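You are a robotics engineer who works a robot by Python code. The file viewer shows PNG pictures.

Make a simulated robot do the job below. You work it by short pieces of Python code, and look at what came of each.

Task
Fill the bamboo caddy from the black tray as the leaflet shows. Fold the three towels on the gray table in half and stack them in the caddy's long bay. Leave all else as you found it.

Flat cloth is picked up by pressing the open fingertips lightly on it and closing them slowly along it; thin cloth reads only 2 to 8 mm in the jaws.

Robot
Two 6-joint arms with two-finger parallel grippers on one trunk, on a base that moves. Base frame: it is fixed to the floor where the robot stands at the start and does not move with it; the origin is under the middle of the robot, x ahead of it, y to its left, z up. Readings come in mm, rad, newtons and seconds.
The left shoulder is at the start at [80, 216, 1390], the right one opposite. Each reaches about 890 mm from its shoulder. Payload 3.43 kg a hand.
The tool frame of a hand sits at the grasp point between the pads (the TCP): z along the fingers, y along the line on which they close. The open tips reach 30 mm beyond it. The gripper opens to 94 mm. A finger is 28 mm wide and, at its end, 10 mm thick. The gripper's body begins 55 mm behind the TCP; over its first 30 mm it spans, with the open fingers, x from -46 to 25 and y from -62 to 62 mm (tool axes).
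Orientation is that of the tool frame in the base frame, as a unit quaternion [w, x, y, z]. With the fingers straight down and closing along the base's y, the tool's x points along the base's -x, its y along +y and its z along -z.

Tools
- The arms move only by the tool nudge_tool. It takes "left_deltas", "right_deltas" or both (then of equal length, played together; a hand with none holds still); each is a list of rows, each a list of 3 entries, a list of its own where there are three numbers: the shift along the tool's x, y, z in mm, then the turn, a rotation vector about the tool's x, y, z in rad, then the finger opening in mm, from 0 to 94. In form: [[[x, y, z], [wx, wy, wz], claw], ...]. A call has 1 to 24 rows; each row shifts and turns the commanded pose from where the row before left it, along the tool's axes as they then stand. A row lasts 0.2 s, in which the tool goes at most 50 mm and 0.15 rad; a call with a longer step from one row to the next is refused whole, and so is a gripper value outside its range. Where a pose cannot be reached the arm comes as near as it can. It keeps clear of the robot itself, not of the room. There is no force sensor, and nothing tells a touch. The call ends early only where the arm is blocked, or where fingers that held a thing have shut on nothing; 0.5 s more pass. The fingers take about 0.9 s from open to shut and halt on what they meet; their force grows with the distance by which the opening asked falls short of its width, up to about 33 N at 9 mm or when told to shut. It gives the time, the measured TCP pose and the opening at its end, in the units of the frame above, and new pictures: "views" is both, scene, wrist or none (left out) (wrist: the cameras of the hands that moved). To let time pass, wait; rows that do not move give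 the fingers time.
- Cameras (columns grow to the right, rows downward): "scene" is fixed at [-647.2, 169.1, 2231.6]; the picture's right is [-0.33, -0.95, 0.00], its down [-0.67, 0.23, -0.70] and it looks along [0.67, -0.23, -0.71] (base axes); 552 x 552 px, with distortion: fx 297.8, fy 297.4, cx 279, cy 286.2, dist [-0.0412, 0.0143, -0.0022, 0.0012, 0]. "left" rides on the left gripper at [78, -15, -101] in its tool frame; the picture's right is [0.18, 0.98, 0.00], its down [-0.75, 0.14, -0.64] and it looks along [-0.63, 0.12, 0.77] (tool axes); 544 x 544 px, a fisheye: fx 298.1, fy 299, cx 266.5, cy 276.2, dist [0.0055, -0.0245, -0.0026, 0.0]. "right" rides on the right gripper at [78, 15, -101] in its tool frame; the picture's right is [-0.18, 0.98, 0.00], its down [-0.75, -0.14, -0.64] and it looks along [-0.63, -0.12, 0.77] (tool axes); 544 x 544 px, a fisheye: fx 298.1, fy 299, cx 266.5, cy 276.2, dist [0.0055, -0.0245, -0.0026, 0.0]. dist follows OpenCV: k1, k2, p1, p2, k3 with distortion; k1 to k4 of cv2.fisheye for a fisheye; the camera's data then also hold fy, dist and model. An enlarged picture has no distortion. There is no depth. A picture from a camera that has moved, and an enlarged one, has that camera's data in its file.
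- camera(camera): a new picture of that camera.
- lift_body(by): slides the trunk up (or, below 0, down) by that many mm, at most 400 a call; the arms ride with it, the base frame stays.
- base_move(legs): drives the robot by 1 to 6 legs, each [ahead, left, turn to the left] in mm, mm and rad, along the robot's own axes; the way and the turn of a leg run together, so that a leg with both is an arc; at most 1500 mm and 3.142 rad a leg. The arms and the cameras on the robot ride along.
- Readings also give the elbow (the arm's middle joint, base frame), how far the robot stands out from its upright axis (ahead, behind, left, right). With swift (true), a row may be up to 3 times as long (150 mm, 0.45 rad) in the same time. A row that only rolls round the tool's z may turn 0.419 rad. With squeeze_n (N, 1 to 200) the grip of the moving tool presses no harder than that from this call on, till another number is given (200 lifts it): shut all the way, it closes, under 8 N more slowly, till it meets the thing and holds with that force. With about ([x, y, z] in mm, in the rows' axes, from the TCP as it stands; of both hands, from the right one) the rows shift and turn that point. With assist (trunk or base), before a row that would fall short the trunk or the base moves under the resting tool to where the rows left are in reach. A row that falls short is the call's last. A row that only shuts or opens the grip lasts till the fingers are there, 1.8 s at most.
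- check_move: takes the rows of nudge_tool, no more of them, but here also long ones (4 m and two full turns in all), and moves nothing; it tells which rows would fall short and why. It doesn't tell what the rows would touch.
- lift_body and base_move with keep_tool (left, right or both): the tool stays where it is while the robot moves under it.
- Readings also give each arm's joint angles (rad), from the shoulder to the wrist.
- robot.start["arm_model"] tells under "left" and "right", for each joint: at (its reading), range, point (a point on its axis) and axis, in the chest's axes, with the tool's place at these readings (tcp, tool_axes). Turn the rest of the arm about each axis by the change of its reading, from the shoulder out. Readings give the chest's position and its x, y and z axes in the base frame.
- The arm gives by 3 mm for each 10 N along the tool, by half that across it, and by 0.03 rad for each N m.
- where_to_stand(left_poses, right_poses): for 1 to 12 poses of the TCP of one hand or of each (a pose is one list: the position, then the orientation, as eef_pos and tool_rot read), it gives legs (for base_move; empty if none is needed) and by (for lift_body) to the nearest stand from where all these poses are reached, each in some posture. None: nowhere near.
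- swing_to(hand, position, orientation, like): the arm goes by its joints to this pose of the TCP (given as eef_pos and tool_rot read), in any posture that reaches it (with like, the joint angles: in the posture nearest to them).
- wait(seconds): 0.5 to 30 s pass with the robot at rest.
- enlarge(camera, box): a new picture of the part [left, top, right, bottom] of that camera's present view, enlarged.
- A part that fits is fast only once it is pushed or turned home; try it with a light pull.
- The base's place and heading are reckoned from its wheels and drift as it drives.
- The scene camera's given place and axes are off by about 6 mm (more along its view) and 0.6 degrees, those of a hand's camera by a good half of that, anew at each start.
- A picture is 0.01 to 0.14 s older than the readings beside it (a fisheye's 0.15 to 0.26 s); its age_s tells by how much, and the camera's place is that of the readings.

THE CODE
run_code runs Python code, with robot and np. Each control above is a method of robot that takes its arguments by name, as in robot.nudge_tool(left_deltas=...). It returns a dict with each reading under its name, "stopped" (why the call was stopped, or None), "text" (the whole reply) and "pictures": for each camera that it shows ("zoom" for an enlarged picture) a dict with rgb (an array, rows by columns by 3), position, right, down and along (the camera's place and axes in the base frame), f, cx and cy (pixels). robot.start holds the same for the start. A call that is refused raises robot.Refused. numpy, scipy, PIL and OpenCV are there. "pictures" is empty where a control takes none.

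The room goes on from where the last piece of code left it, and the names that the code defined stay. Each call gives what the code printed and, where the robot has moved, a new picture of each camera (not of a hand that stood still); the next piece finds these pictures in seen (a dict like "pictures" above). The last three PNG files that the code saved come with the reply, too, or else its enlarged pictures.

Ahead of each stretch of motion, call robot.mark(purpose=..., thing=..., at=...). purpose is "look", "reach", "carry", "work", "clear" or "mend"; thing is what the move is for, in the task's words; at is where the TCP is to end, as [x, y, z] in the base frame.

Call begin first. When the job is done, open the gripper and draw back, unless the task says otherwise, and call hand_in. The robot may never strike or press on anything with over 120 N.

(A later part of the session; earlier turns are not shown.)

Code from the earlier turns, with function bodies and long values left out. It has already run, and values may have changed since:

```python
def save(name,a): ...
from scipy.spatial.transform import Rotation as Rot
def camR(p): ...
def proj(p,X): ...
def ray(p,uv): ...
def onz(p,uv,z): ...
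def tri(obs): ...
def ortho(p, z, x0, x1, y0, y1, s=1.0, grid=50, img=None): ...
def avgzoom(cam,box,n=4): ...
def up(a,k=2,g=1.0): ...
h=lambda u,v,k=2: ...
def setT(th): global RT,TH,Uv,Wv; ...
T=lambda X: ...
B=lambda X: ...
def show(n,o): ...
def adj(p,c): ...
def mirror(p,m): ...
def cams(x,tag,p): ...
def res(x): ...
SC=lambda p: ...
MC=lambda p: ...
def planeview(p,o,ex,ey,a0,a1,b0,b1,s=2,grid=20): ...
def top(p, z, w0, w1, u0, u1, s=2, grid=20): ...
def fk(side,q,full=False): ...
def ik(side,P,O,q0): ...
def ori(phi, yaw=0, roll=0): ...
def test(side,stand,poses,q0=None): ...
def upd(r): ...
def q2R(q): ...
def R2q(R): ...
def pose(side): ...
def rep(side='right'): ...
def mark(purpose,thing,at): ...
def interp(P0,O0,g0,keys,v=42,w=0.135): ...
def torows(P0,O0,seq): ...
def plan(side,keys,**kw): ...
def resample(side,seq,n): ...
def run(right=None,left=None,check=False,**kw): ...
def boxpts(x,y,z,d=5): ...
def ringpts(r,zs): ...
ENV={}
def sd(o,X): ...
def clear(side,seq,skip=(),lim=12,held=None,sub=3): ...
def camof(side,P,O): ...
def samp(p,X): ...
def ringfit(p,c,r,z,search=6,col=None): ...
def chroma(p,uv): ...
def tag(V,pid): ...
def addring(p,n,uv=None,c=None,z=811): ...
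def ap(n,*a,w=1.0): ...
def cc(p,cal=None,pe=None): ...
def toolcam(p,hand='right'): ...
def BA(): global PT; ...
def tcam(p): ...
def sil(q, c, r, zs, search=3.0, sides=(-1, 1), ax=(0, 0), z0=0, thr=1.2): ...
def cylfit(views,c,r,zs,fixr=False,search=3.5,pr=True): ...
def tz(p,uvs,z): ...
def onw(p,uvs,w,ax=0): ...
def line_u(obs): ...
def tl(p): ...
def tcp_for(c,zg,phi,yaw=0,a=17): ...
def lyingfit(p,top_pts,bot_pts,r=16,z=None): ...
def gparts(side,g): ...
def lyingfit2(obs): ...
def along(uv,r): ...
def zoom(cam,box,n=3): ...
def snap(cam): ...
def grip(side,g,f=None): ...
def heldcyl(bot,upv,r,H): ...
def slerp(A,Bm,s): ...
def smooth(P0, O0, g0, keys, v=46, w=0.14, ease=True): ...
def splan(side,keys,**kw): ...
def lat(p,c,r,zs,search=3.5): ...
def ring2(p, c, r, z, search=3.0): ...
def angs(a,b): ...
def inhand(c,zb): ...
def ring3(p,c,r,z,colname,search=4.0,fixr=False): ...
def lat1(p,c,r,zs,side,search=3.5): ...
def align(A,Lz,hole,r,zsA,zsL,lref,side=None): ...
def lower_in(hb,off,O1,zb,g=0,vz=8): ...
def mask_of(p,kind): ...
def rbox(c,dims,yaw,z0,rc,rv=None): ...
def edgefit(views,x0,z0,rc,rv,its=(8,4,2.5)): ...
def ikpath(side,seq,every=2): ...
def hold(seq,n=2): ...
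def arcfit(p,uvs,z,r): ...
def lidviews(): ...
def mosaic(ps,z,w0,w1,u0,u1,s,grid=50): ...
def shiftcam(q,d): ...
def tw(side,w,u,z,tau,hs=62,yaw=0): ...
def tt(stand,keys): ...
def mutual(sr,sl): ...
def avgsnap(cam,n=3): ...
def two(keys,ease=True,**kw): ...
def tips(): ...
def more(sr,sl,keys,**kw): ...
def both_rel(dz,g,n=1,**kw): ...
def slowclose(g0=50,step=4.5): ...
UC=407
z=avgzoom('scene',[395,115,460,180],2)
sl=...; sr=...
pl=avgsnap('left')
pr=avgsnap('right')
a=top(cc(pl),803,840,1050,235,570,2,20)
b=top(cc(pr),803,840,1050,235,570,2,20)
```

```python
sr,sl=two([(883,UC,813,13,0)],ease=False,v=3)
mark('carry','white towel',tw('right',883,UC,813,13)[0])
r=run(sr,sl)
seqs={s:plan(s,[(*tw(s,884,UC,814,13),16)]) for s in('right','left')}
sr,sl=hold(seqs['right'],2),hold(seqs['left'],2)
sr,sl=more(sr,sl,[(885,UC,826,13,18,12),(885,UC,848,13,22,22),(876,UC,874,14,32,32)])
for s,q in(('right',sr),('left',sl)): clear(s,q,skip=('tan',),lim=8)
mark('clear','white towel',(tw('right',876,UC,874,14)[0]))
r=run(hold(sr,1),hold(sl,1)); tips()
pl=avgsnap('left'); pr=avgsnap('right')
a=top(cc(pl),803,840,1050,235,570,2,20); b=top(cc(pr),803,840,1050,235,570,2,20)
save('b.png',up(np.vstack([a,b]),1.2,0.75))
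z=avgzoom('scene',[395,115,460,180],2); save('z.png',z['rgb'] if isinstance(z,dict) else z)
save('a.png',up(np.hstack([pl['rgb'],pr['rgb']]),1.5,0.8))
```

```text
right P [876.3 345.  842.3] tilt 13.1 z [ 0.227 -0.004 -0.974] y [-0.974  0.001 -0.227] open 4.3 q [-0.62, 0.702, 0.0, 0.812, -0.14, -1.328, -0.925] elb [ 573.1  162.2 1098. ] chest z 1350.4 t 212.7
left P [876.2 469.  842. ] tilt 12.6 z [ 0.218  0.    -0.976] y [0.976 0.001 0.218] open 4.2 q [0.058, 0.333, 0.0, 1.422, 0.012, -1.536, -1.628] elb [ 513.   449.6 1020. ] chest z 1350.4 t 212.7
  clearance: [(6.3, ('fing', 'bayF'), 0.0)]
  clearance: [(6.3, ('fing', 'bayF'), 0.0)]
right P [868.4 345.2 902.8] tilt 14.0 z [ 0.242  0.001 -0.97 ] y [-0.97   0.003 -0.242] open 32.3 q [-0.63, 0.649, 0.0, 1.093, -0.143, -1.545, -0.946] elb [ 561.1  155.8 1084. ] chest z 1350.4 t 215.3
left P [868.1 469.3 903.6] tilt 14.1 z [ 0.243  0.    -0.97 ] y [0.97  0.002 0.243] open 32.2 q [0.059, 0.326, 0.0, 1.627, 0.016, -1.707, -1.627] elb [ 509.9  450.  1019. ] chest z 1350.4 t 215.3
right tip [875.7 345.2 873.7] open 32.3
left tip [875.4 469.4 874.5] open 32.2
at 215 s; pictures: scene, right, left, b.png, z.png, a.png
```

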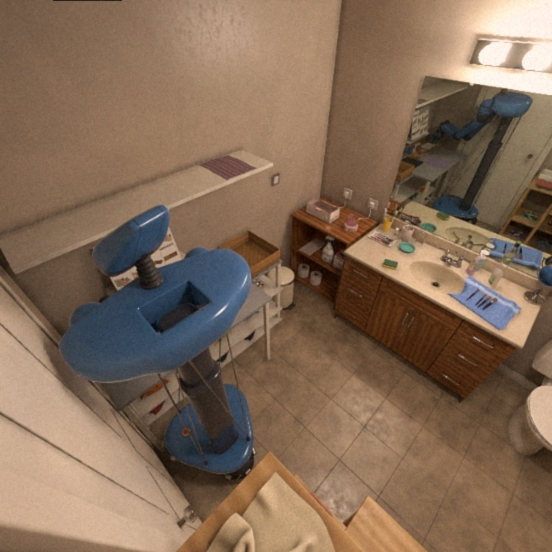

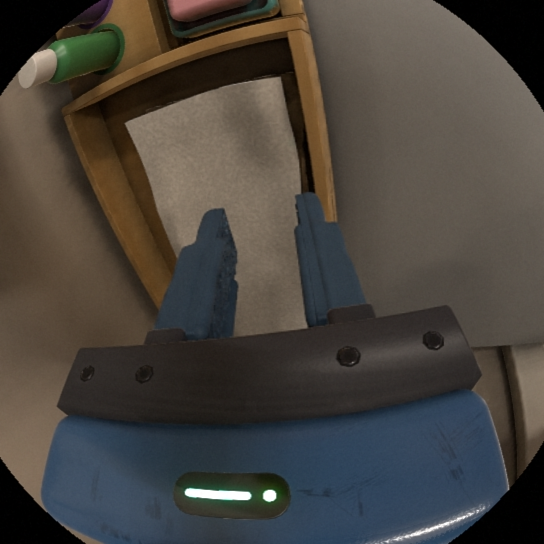

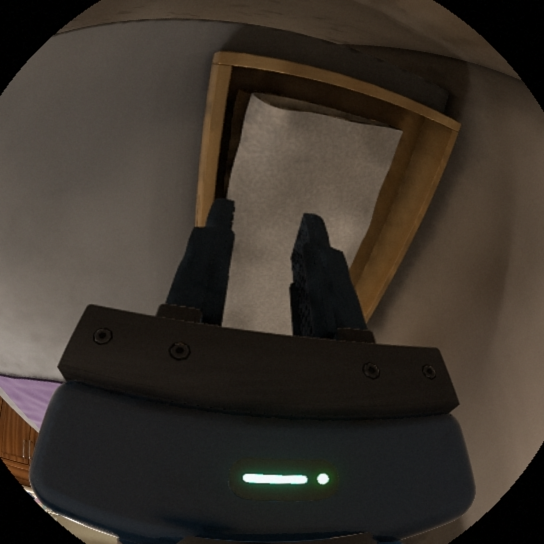

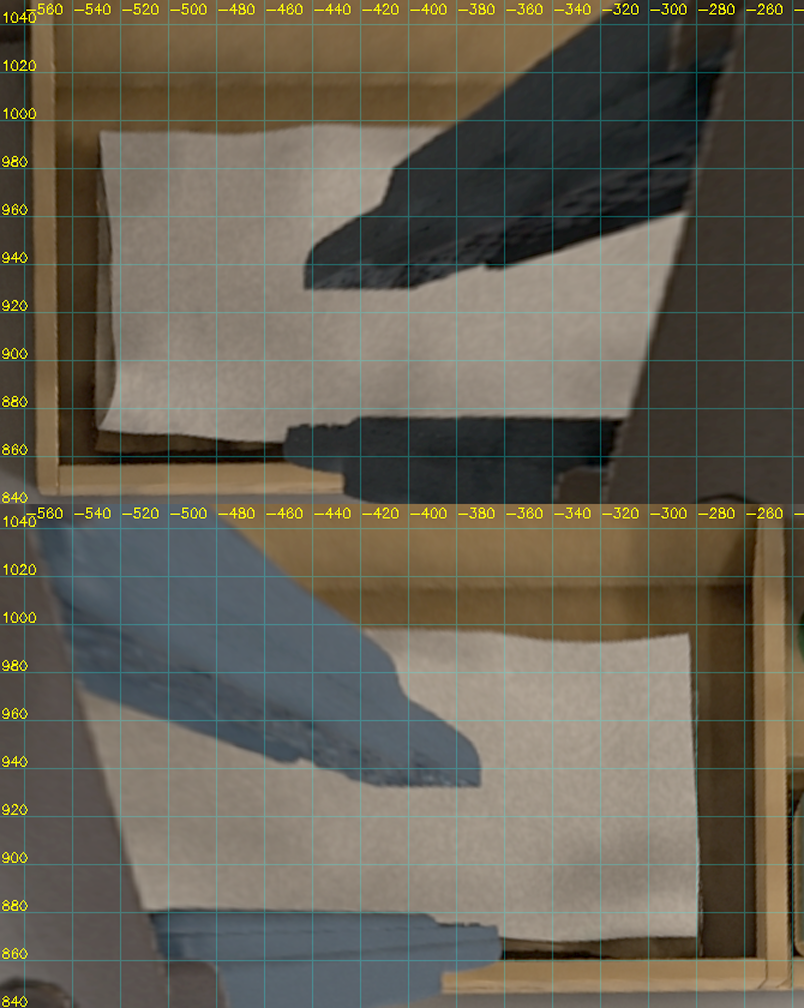

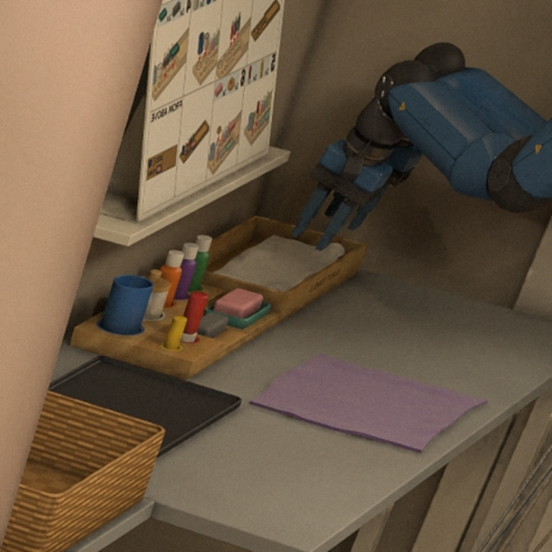

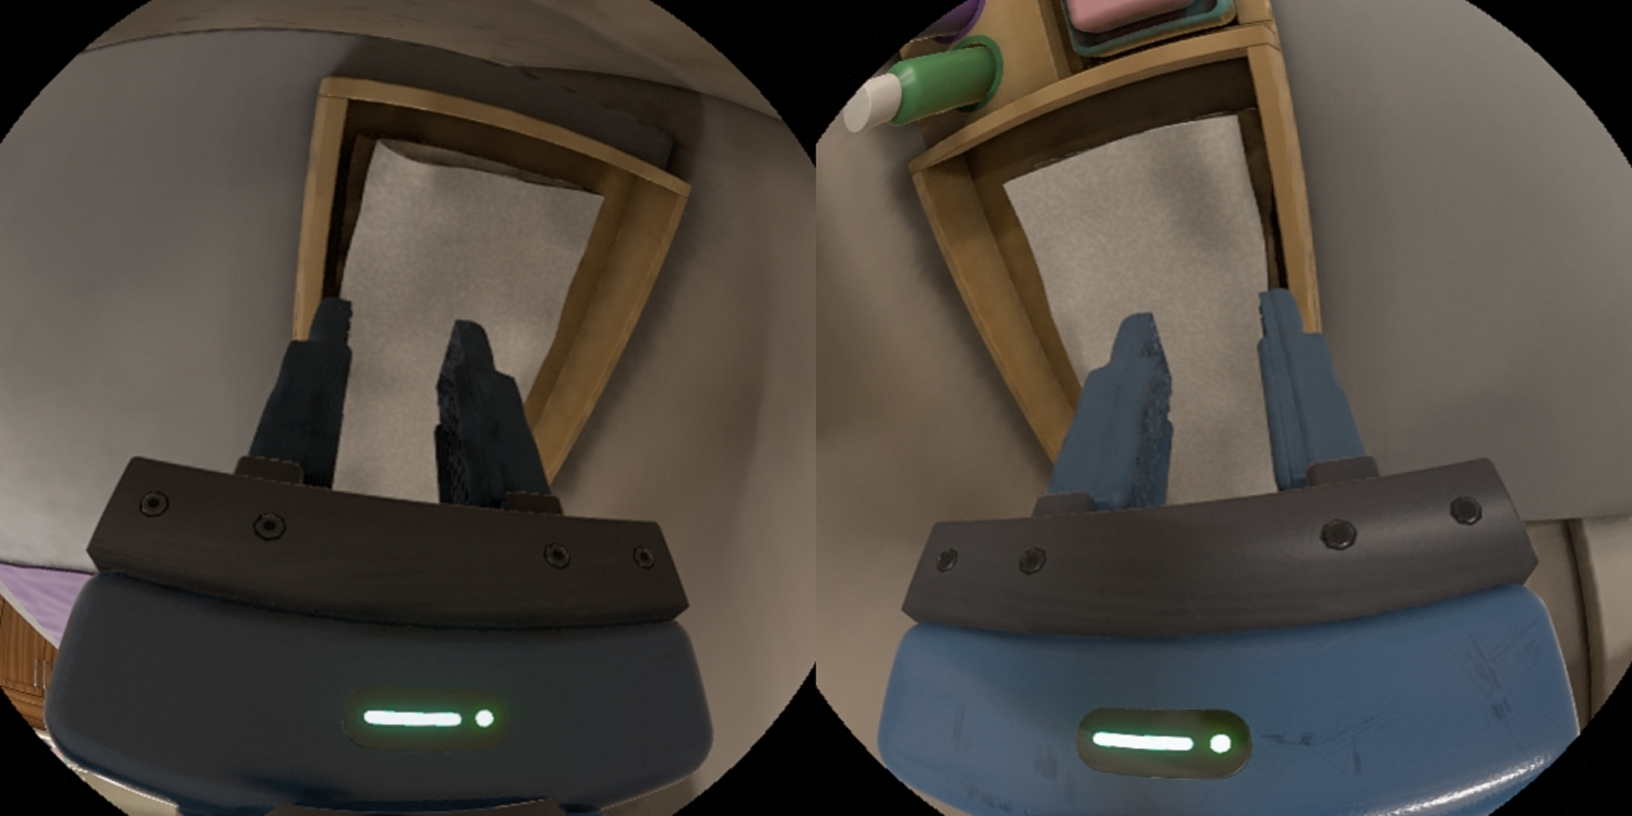

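```python
sr,sl=two([(780,370,880,16,42),(670,200,868,16,50),(626,41,850,14,50)],v=46)
for s,q in(('right',sr),('left',sl)): clear(s,q,skip=('tan',),lim=25)
print(len(sr),mutual(sr,sl))
print(run(sr,sl,check=True))
s2=more(sr,sl,[(626,41,815,0,50),(626,41,784,0,50)])
print(run(*s2,check=True))
```

```text
clearance: []
  clearance: []
hands apart 31.8 2
12 None
left hand would fall short: row 12 (row 12: the arm would meet the robot's body; short by 13.0 mm and 0.0 rad; no clear posture reaches the last pose from here; it does with the base -100.0 mm ahead and 0.0 to the left and the trunk moved by 150.0; with assist the robot looks for a place from which the rows are in reach)
left hand would fall short: row 12 (row 12: the arm would meet the robot's body; short by 13.0 mm and 0.0 rad; the last pose is in reach with the trunk moved by 50.0 mm; with assist the robot looks for a place from which the rows are in reach)
at 215 s; pictures: scene
```

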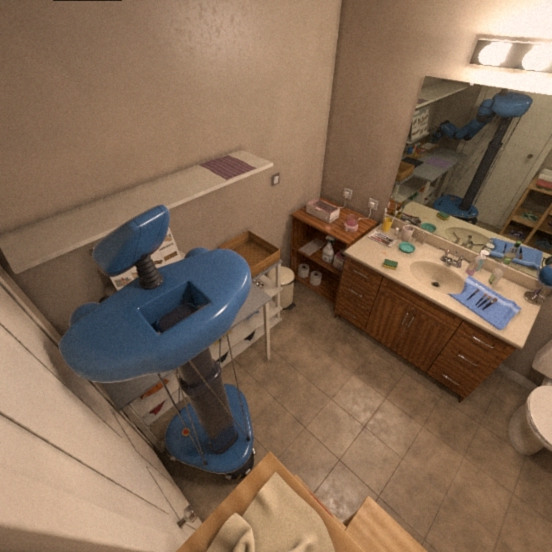

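```python
def keyseq(side,keys,hs,dz=0,v=60,w=0.2):
    ks=[(*tw(side,k[0],k[1],k[2]-dz,k[3],hs=hs),k[4]) for k in keys]
    return ks
def chk(keys,hl=62,hr=62,dz=0):
    a={}
    for side,hs in(('right',hr),('left',hl)):
        a[side+'_deltas']=torows(*pose(side),keyseq(side,keys,hs,dz))
    return robot.check_move(**a)['text']
keys=[(780,370,880,16,42),(670,200,868,16,50),(640,90,850,12,50),(626,41,835,8,50),(626,41,810,0,50),(626,41,784,0,50),(626,41,835,0,0),(636,45,890,13,0),(680,80,935,28,0),(730,250,950,36,0)]
for hl in(62,75,88):
    for dz in(0,30,55):
        print(hl,dz,chk(keys,hl,62,dz)[:330])
```

```text
62 0 every row is in reach
62 30 every row is in reach
62 55 every row is in reach
75 0 every row is in reach
75 30 every row is in reach
75 55 every row is in reach
88 0 every row is in reach
88 30 every row is in reach
88 55 every row is in reach
at 215 s; pictures: scene
```

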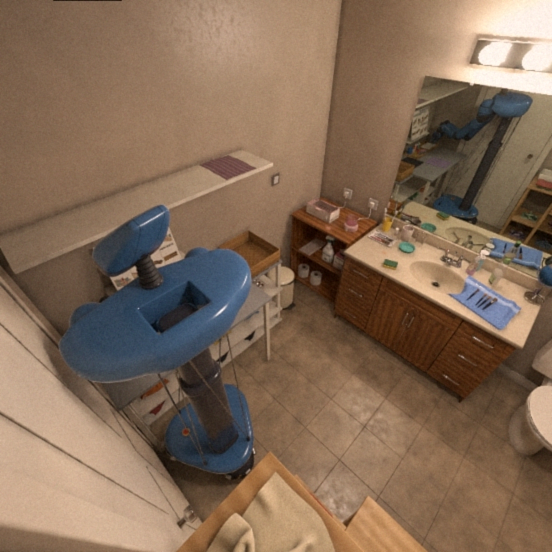

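```python
for hl in(62,72,82):
    for wc_,uc_ in((626,41),(616,36),(606,30)):
        keys=[(780,370,880,16,42),(690,220,868,14,50),(650,110,850,10,50),(wc_+4,uc_+8,838,6,50),(wc_,uc_,810,0,50),(wc_,uc_,784,0,50),(wc_,uc_,810,0,0),(wc_,uc_,835,0,0),(wc_+4,uc_+2,860,6,0),(wc_+12,uc_+6,890,13,0),(660,65,915,20,0),(680,90,935,28,0),(730,250,950,36,0)]
        print(hl,wc_,uc_,chk(keys,hl,62,0)[:150])
```

```text
62 626 41 every row is in reach
62 616 36 left hand would fall short: row 10 (row 10: the arm would meet the robot's body; short by 9.0 mm and 0.035 rad; the last pose is in reach with the tru
62 606 30 left hand would fall short: row 10, 11 (row 10: the arm would meet the robot's body; short by 32.0 mm and 0.122 rad; the last pose is in reach with th
72 626 41 every row is in reach
72 616 36 every row is in reach
72 606 30 left hand would fall short: row 10 (row 10: the arm would meet the robot's body; short by 21.0 mm and 0.087 rad; the last pose is in reach with the tr
82 626 41 every row is in reach
82 616 36 every row is in reach
82 606 30 left hand would fall short: row 10 (row 10: the arm would meet the robot's body; short by 10.0 mm and 0.035 rad; another posture of the arm reaches th
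at 215 s; pictures: scene
```

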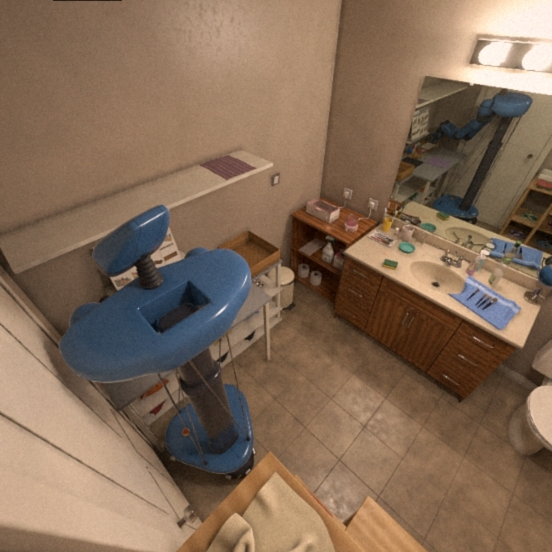

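```python
HS={'left':72,'right':62}
def tw(side,w,u,z,tau,hs=None,yaw=0):
    hs=HS[side] if hs is None else hs
    s=1 if side=='left' else -1
    Rz=Rot.from_euler('z',yaw,degrees=True).as_matrix()
    O=Rz@Rot.from_euler('y',-tau,degrees=True).as_matrix()@ori(0,-90*s)
    return np.array([w,u,z])+Rz@np.array([0,s*hs,0])-30*O[:,2],O
sr,sl=two([(780,360,880,16,42),(690,215,868,14,50),(650,110,853,10,50),(630,46,842,7,50)],v=46)
for s,q in(('right',sr),('left',sl)): clear(s,q,skip=('tan',),lim=25)
t=run(hold(sr,1),hold(sl,1),check=True); print(len(sr),t)
if t.startswith('every'):
    mark('reach','purple towel',tw('right',626,41,784,0)[0])
    r=run(hold(sr,1),hold(sl,1)); tips()
    pl=avgsnap('left'); pr=avgsnap('right')
    a=top(cc(pl),785.5,470,780,-120,200,2,20); b=top(cc(pr),785.5,470,780,-120,200,2,20)
    save('b.png',up(np.hstack([a,b]),1.2,0.8))
```

```text
clearance: []
  clearance: []
12 every row is in reach
right P [625.9 -16.5 871.7] tilt 7.2 z [ 0.125  0.    -0.992] y [-0.992  0.002 -0.125] open 50.3 q [0.108, -0.288, 0.0, 2.238, 0.012, -1.826, -1.67] elb [293.7  15.9 993. ] chest z 1350.4 t 218.6
left P [625.2 118.6 871.7] tilt 7.3 z [ 0.126  0.001 -0.992] y [ 0.992 -0.002  0.126] open 50.2 q [-0.932, 0.152, 0.0, 1.78, -0.105, -1.855, -0.677] elb [413.7 366.8 998. ] chest z 1350.4 t 218.6
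right tip [629.7 -16.5 841.9] open 50.3
left tip [629.  118.7 841.9] open 50.2
at 219 s; pictures: scene, right, left, b.png
```

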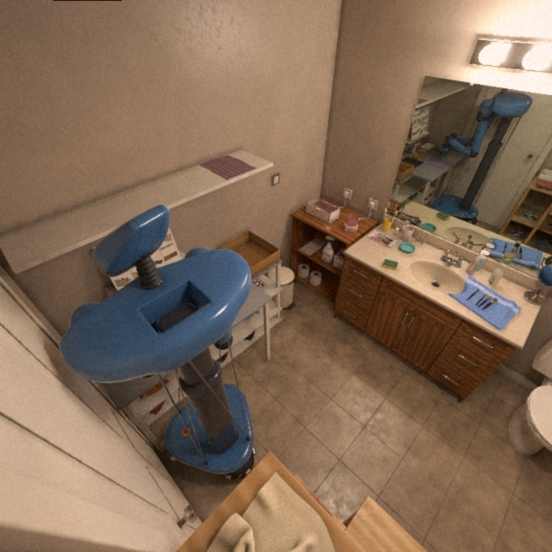

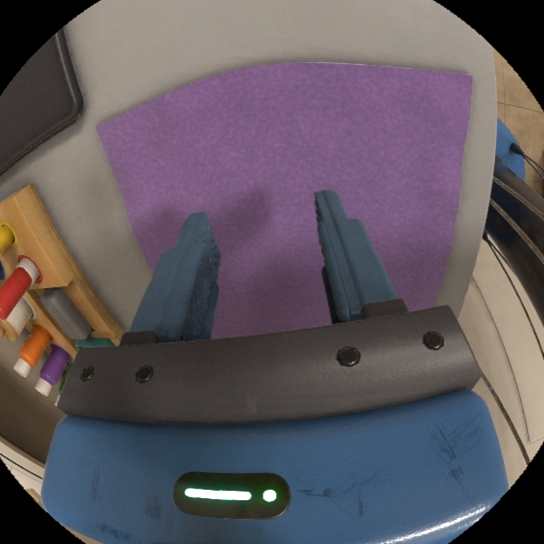

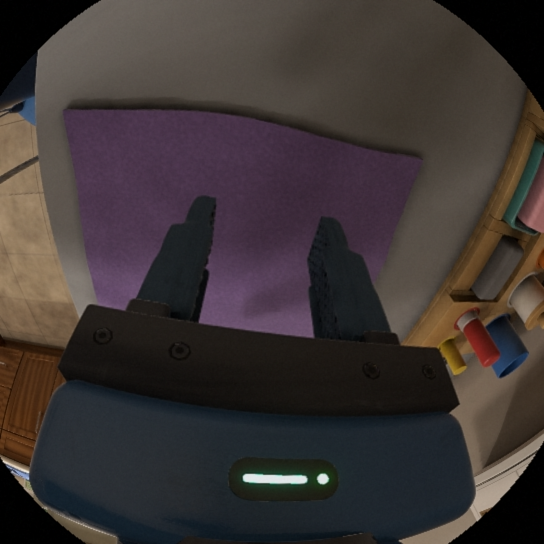

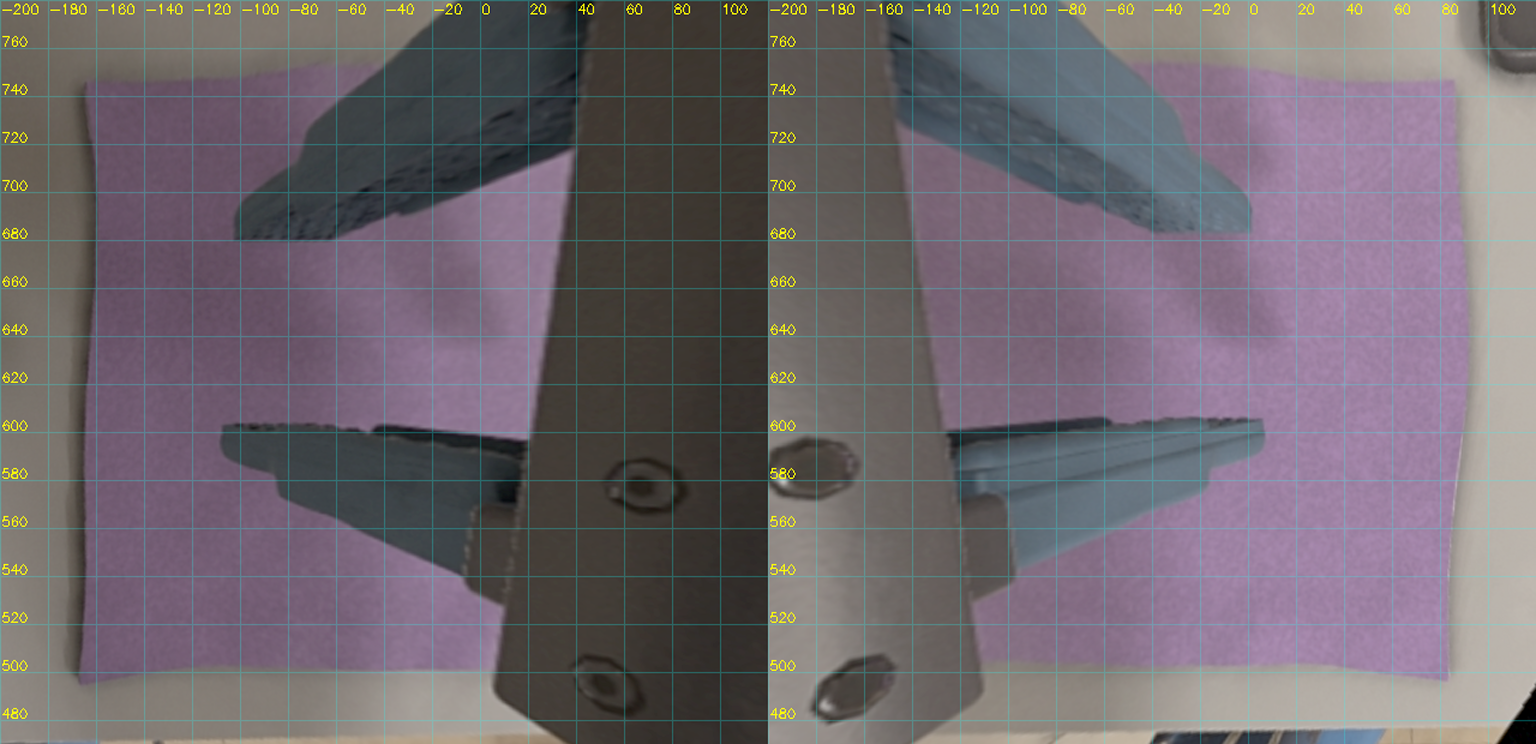

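```python
wc,uc=624.5,40
sr,sl=two([(wc+1,uc+1,820,1,50),(wc,uc,800,0,50)],v=30,w=0.1)
sr,sl=more(sr,sl,[(wc,uc,790,0,50,10),(wc,uc,781,0,50,4.6)])
t=run(sr,sl,check=True); print(t)
keys=[(wc,uc,800,0,50),(wc,uc,783,0,50),(wc,uc,835,0,0),(wc+6,uc+4,862,6,0),(wc+16,uc+12,890,12,0),(668,80,922,22,0),(690,140,940,30,0),(730,280,955,38,0)]
print(chk(keys,72,62,0)[:200])
if t.startswith('every'):
    mark('reach','purple towel',tw('right',wc,uc,783,0)[0])
    r=run(sr,sl); tips()
```

```text
every row is in reach
every row is in reach
right P [624.5 -22.3 814. ] tilt 0.3 z [ 0.004 -0.002 -1.   ] y [-1.     0.002 -0.004] open 50.2 q [0.12, -0.246, 0.0, 2.021, -0.003, -1.773, -1.688] elb [308.9  15.1 990. ] chest z 1350.7 t 220.3
left P [625.  112.2 814. ] tilt 0.4 z [ 0.001 -0.006 -1.   ] y [ 1.    -0.002  0.001] open 50.2 q [-0.89, 0.183, 0.0, 1.559, 0.003, -1.735, -0.684] elb [ 424.   360.6 1001. ] chest z 1350.7 t 220.3
right tip [624.6 -22.4 784. ] open 50.2
left tip [625.1 112.  784. ] open 50.2
at 220 s; pictures: scene, right, left
```

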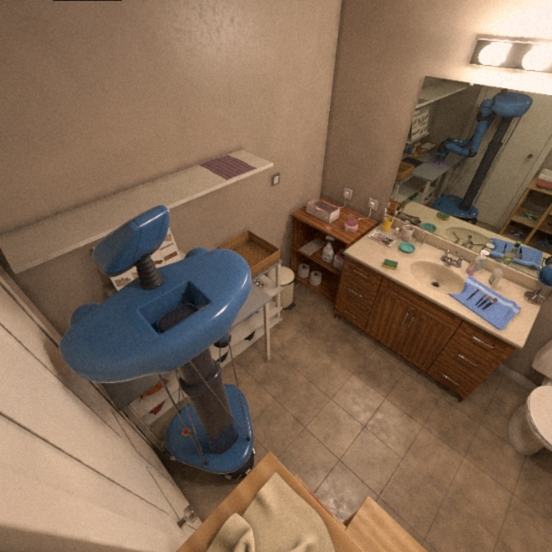

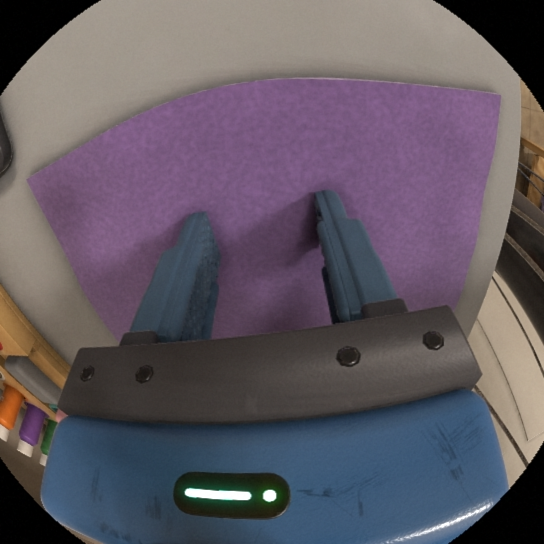

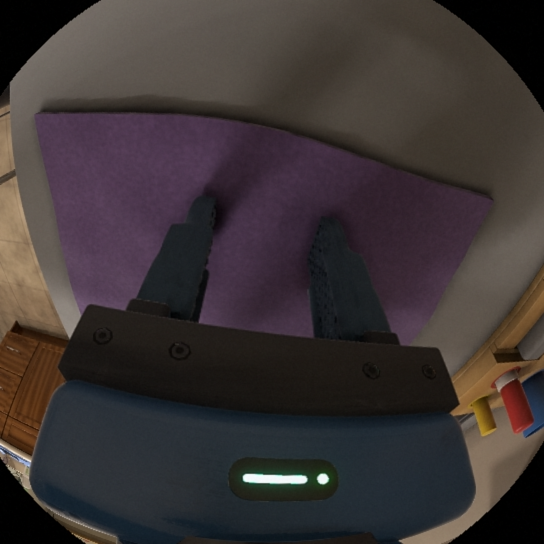

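```python
mark('work','purple towel',tw('right',wc,uc,783,0)[0])
r=slowclose(); print(r.get('stopped'))
```

```text
right tip [625.2 -22.  783.9] open 6.9
left tip [625.  111.5 784. ] open 7.2
None
at 230 s; pictures: scene, right, left
```

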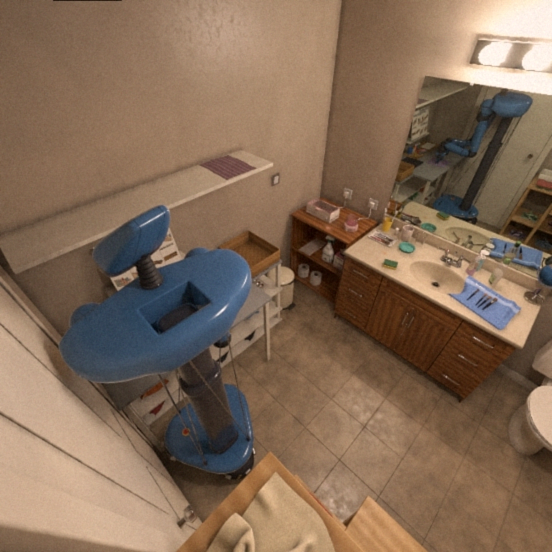

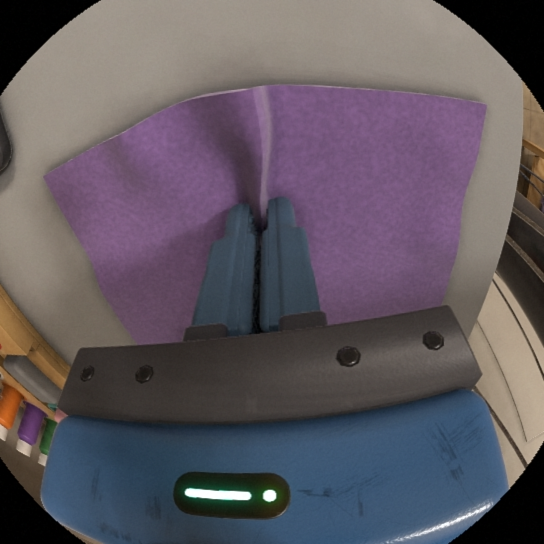

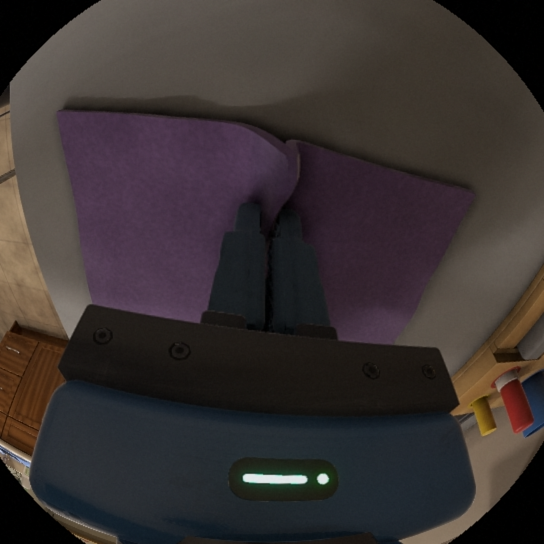

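```python
sr,sl=two([(wc,uc,835,0,0),(wc+6,uc+3,864,6,0),(wc+16,uc+9,893,12,0),(668,76,924,22,0),(688,130,942,30,0)],v=30,w=0.1)
t=run(hold(sr,2),hold(sl,2),check=True); print(len(sr),t)
if t.startswith('every'):
    mark('work','purple towel',tw('right',688,130,942,30)[0])
    r=run(hold(sr,2),hold(sl,2)); tips()
    z=zoom('scene',[395,105,470,180],1) if False else avgzoom('scene',[395,105,470,180],1); save('z.png',z['rgb'] if isinstance(z,dict) else z)
```

```text
9 every row is in reach
right P [674.   67.3 965.8] tilt 29.5 z [ 0.493  0.007 -0.87 ] y [-0.87   0.    -0.493] open 4.3 q [-0.258, -0.269, 0.0, 2.454, -0.122, -1.684, -1.356] elb [301.5  -6.9 991. ] chest z 1350.4 t 232.9
left P [673.2 201.8 964.8] tilt 30.0 z [ 0.5    0.004 -0.866] y [ 0.866 -0.006  0.5  ] open 4.3 q [-0.848, 0.005, 0.0, 2.185, -0.396, -1.806, -0.899] elb [385.  410.8 988. ] chest z 1350.4 t 232.9
right tip [688.8  67.6 939.7] open 4.3
left tip [688.2 201.9 938.8] open 4.3
at 233 s; pictures: scene, right, left, z.png
```

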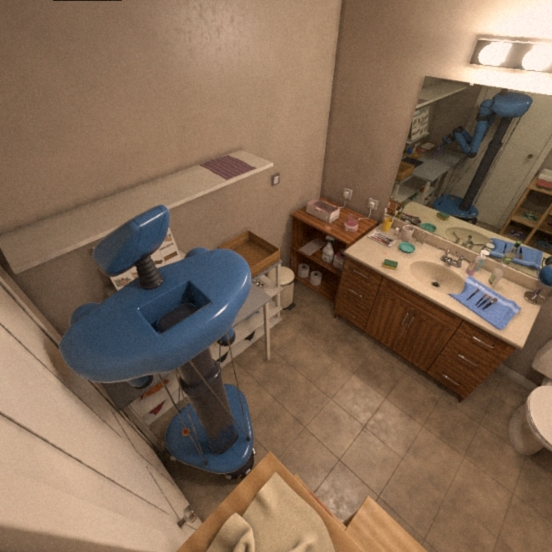

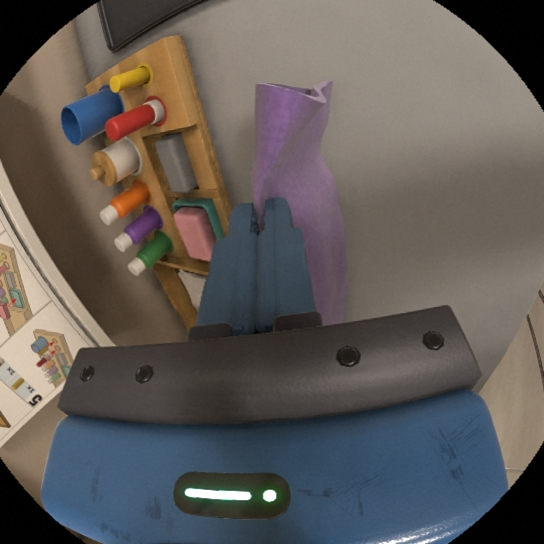

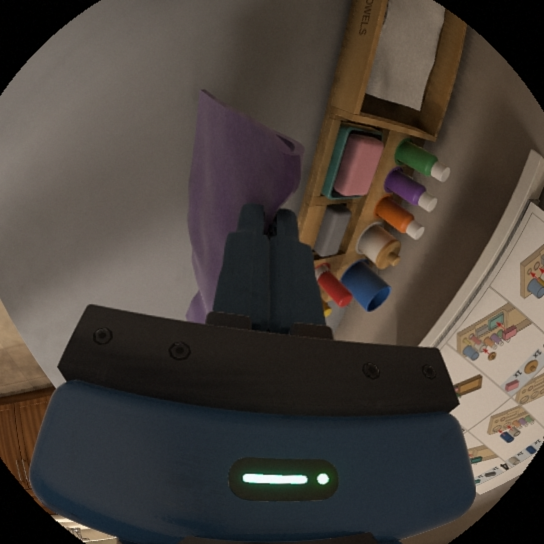

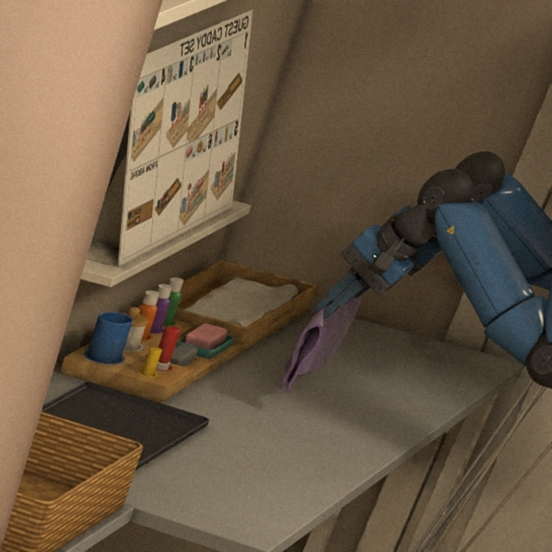

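```python
sr,sl=two([(720,290,955,36,0),(780,385,968,45,0),(868,UC,975,52,0),(930,UC,967,55,0),(976,UC,951,55,0),(991,UC,935,55,0)],v=38)
for s,q in(('right',sr),('left',sl)): clear(s,q,skip=('tan',),lim=30)
t=run(hold(sr,2),hold(sl,2),check=True); print(len(sr),t)
```

```text
clearance: [(13.6, ('body', 'ledge'), 14.0), (24.0, ('fing', 'ledge'), 11.7)]
  clearance: [(12.0, ('cam', 'side'), 10.3)]
15 every row is in reach
at 236 s; pictures: scene
```

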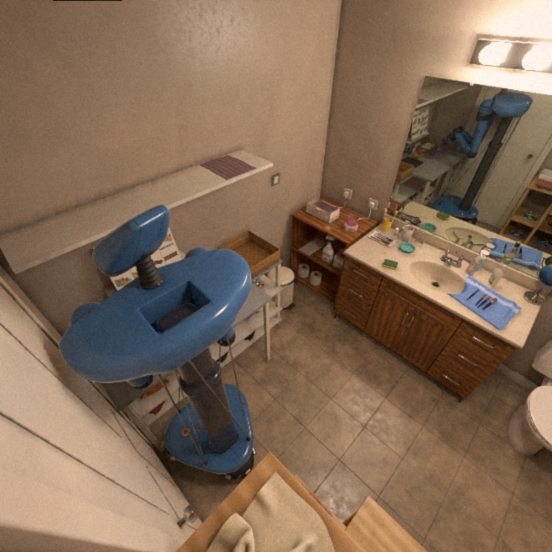

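```python
print(ENV['side']); print(ENV['wall']); print(ENV['ledge'])
pl=avgsnap('left'); save('a.png',up(pl['rgb'],2,0.7))
```

```text
('box', (-500, 595, 0), (1100, 700, 2000))
('box', (1070, -1500, 0), (1200, 900, 2000))
('box', (937, -226, 983.5), (1069, 307, 999))
at 239 s; pictures: a.png
```

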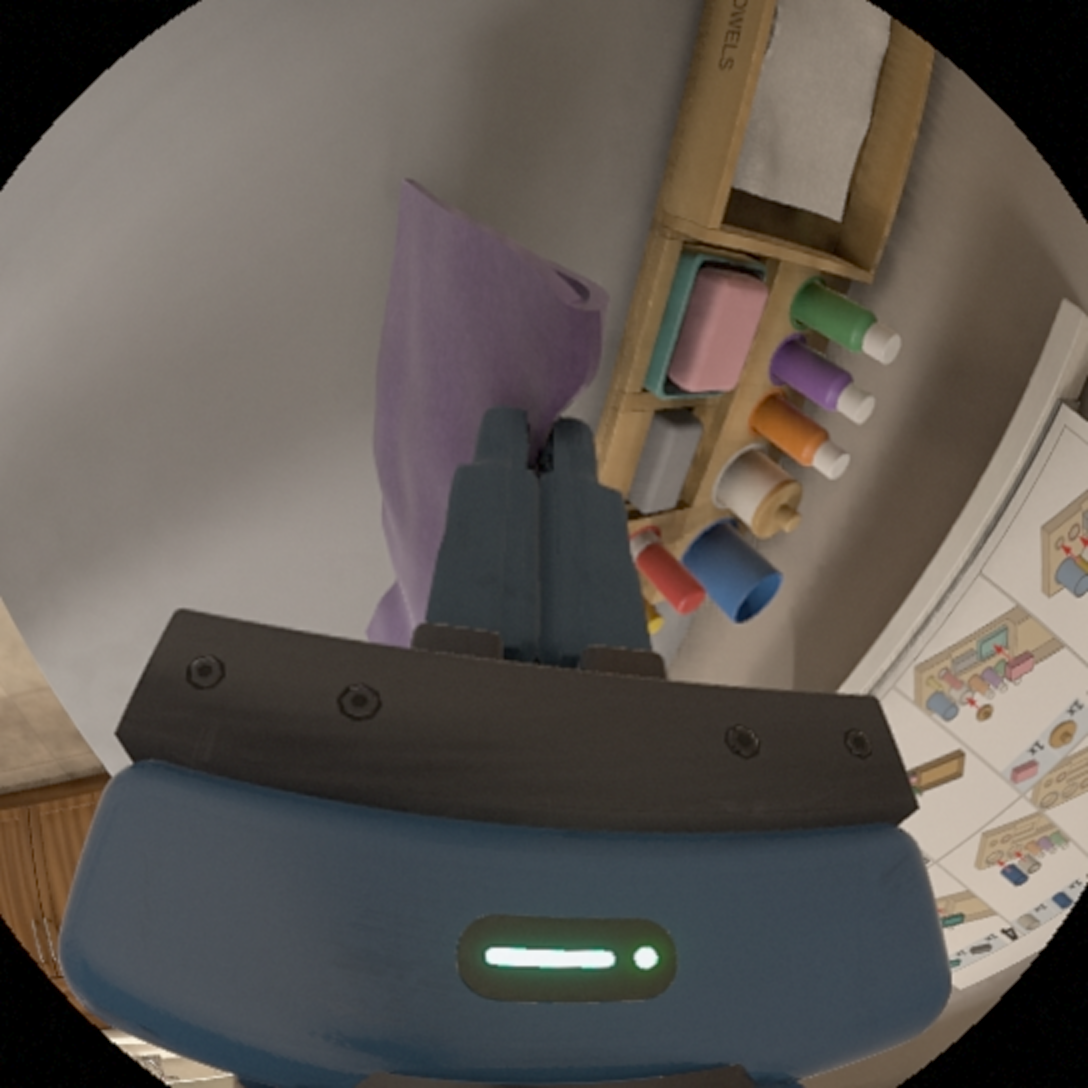

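```python
mark('carry','purple towel',tw('right',887,UC,822,13)[0])
r=run(hold(sr,2),hold(sl,2)); tips()
pl=avgsnap('left',2); pr=avgsnap('right',2)
a=top(cc(pl),818,900,1060,235,570,2,20); b=top(cc(pr),818,900,1060,235,570,2,20)
save('a.png',up(np.vstack([a,b]),1.5,0.75))
```

```text
right P [967.2 344.7 951.4] tilt 55.2 z [ 0.821 -0.003 -0.571] y [-0.571 -0.001 -0.821] open 4.3 q [-0.651, 0.59, 0.0, 1.091, -0.667, -0.949, -0.73] elb [ 545.   150.3 1070. ] chest z 1350.4 t 243.2
left P [966.4 479.6 950.7] tilt 54.7 z [ 0.816  0.002 -0.578] y [0.578 0.006 0.816] open 4.2 q [0.086, 0.255, 0.0, 1.621, 0.087, -0.925, -1.669] elb [ 486.2  451.6 1009. ] chest z 1350.4 t 243.2
right tip [991.8 344.6 934.3] open 4.3
left tip [990.9 479.6 933.4] open 4.2
at 244 s; pictures: scene, right, left, a.png
```

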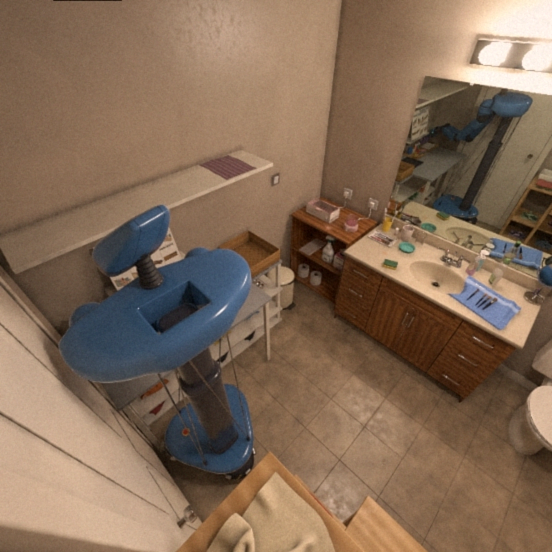

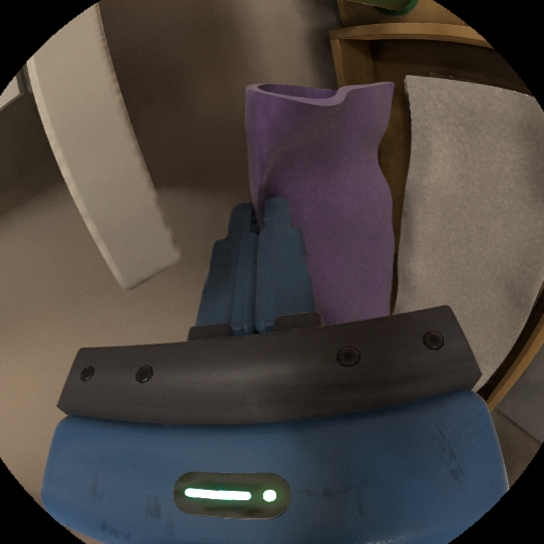

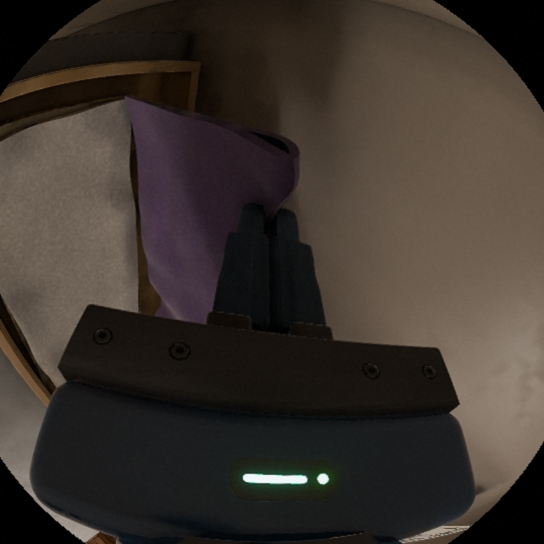

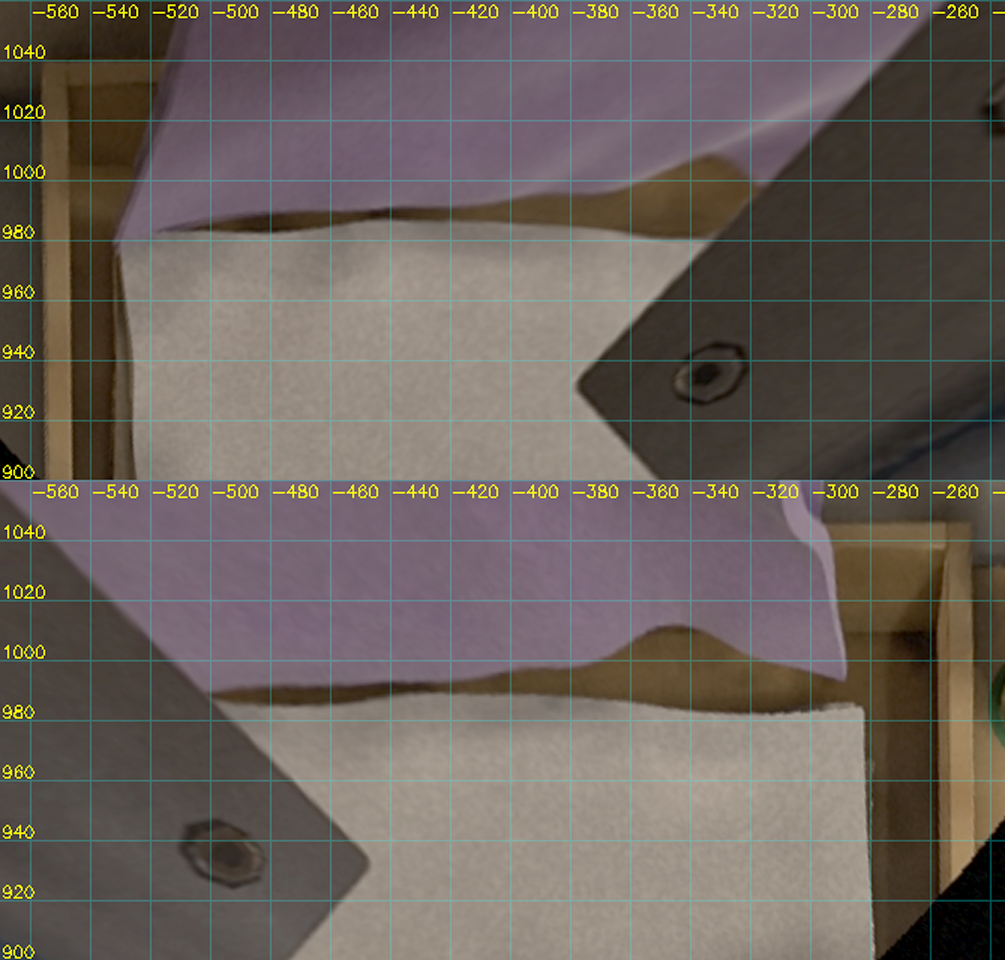

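```python
K=[(995,1000,922,55,8),(992,996,915,55,10),(957,959,885,46,15),(925,926,853,36,15),(901,901,836,24,13),(888,888,823,13,8)]
sr=plan('right',[(*tw('right',k[0],UC,k[2],k[3]),0,k[4]) for k in K],w=0.09)
sl=plan('left',[(*tw('left',k[1],UC,k[2],k[3]),0,k[4]) for k in K],w=0.09)
print(len(sr),len(sl))
if len(sr)!=len(sl):
    ns=[2,1,4,4,3,3]
    def seg(side,j):
        P0,O0=pose(side); out=[]
        for k,n in zip(K,ns):
            P1,O1=tw(side,k[j],UC,k[2],k[3]); rv=Rot.from_matrix(O0.T@O1).as_rotvec()
            out+=[(P0+(P1-P0)*i/n,O0@Rot.from_rotvec(rv*i/n).as_matrix(),0.) for i in range(1,n+1)]; P0,O0=P1,O1
        return out
    sr,sl=seg('right',0),seg('left',1)
for s,q in(('right',sr),('left',sl)): clear(s,q,skip=('tan',),lim=15)
t=run(hold(sr,2),hold(sl,2),check=True); print(len(sr),t)
if t.startswith('every'):
    mark('carry','purple towel',tw('right',888,UC,823,13)[0])
    r=run(hold(sr,2),hold(sl,2)); tips()
    pl=avgsnap('left',2); pr=avgsnap('right',2)
    a=top(cc(pl),811,840,1050,235,570,2,20); b=top(cc(pr),811,840,1050,235,570,2,20)
    save('b.png',up(np.vstack([a,b]),1.2,0.75))
    save('a.png',up(np.hstack([pl['rgb'],pr['rgb']]),1.5,0.7))
```

```text
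15 15
  clearance: [(13.0, ('body', 'ledge'), 0.7)]
  clearance: [(11.8, ('cam', 'side'), 0.0)]
15 every row is in reach
right P [881.1 344.4 852.5] tilt 13.2 z [ 0.229 -0.003 -0.974] y [-0.973  0.006 -0.229] open 4.3 q [-0.614, 0.712, 0.0, 0.824, -0.138, -1.351, -0.932] elb [ 576.2  161.8 1100. ] chest z 1350.4 t 247.3
left P [880.6 479.3 852.5] tilt 13.6 z [ 0.234  0.003 -0.972] y [ 0.972 -0.005  0.234] open 4.2 q [0.079, 0.342, 0.0, 1.44, 0.016, -1.546, -1.655] elb [ 515.7  452.8 1022. ] chest z 1350.4 t 247.3
right tip [888.  344.3 823.3] open 4.3
left tip [887.6 479.4 823.3] open 4.2
at 247 s; pictures: scene, right, left, b.png, a.png
```

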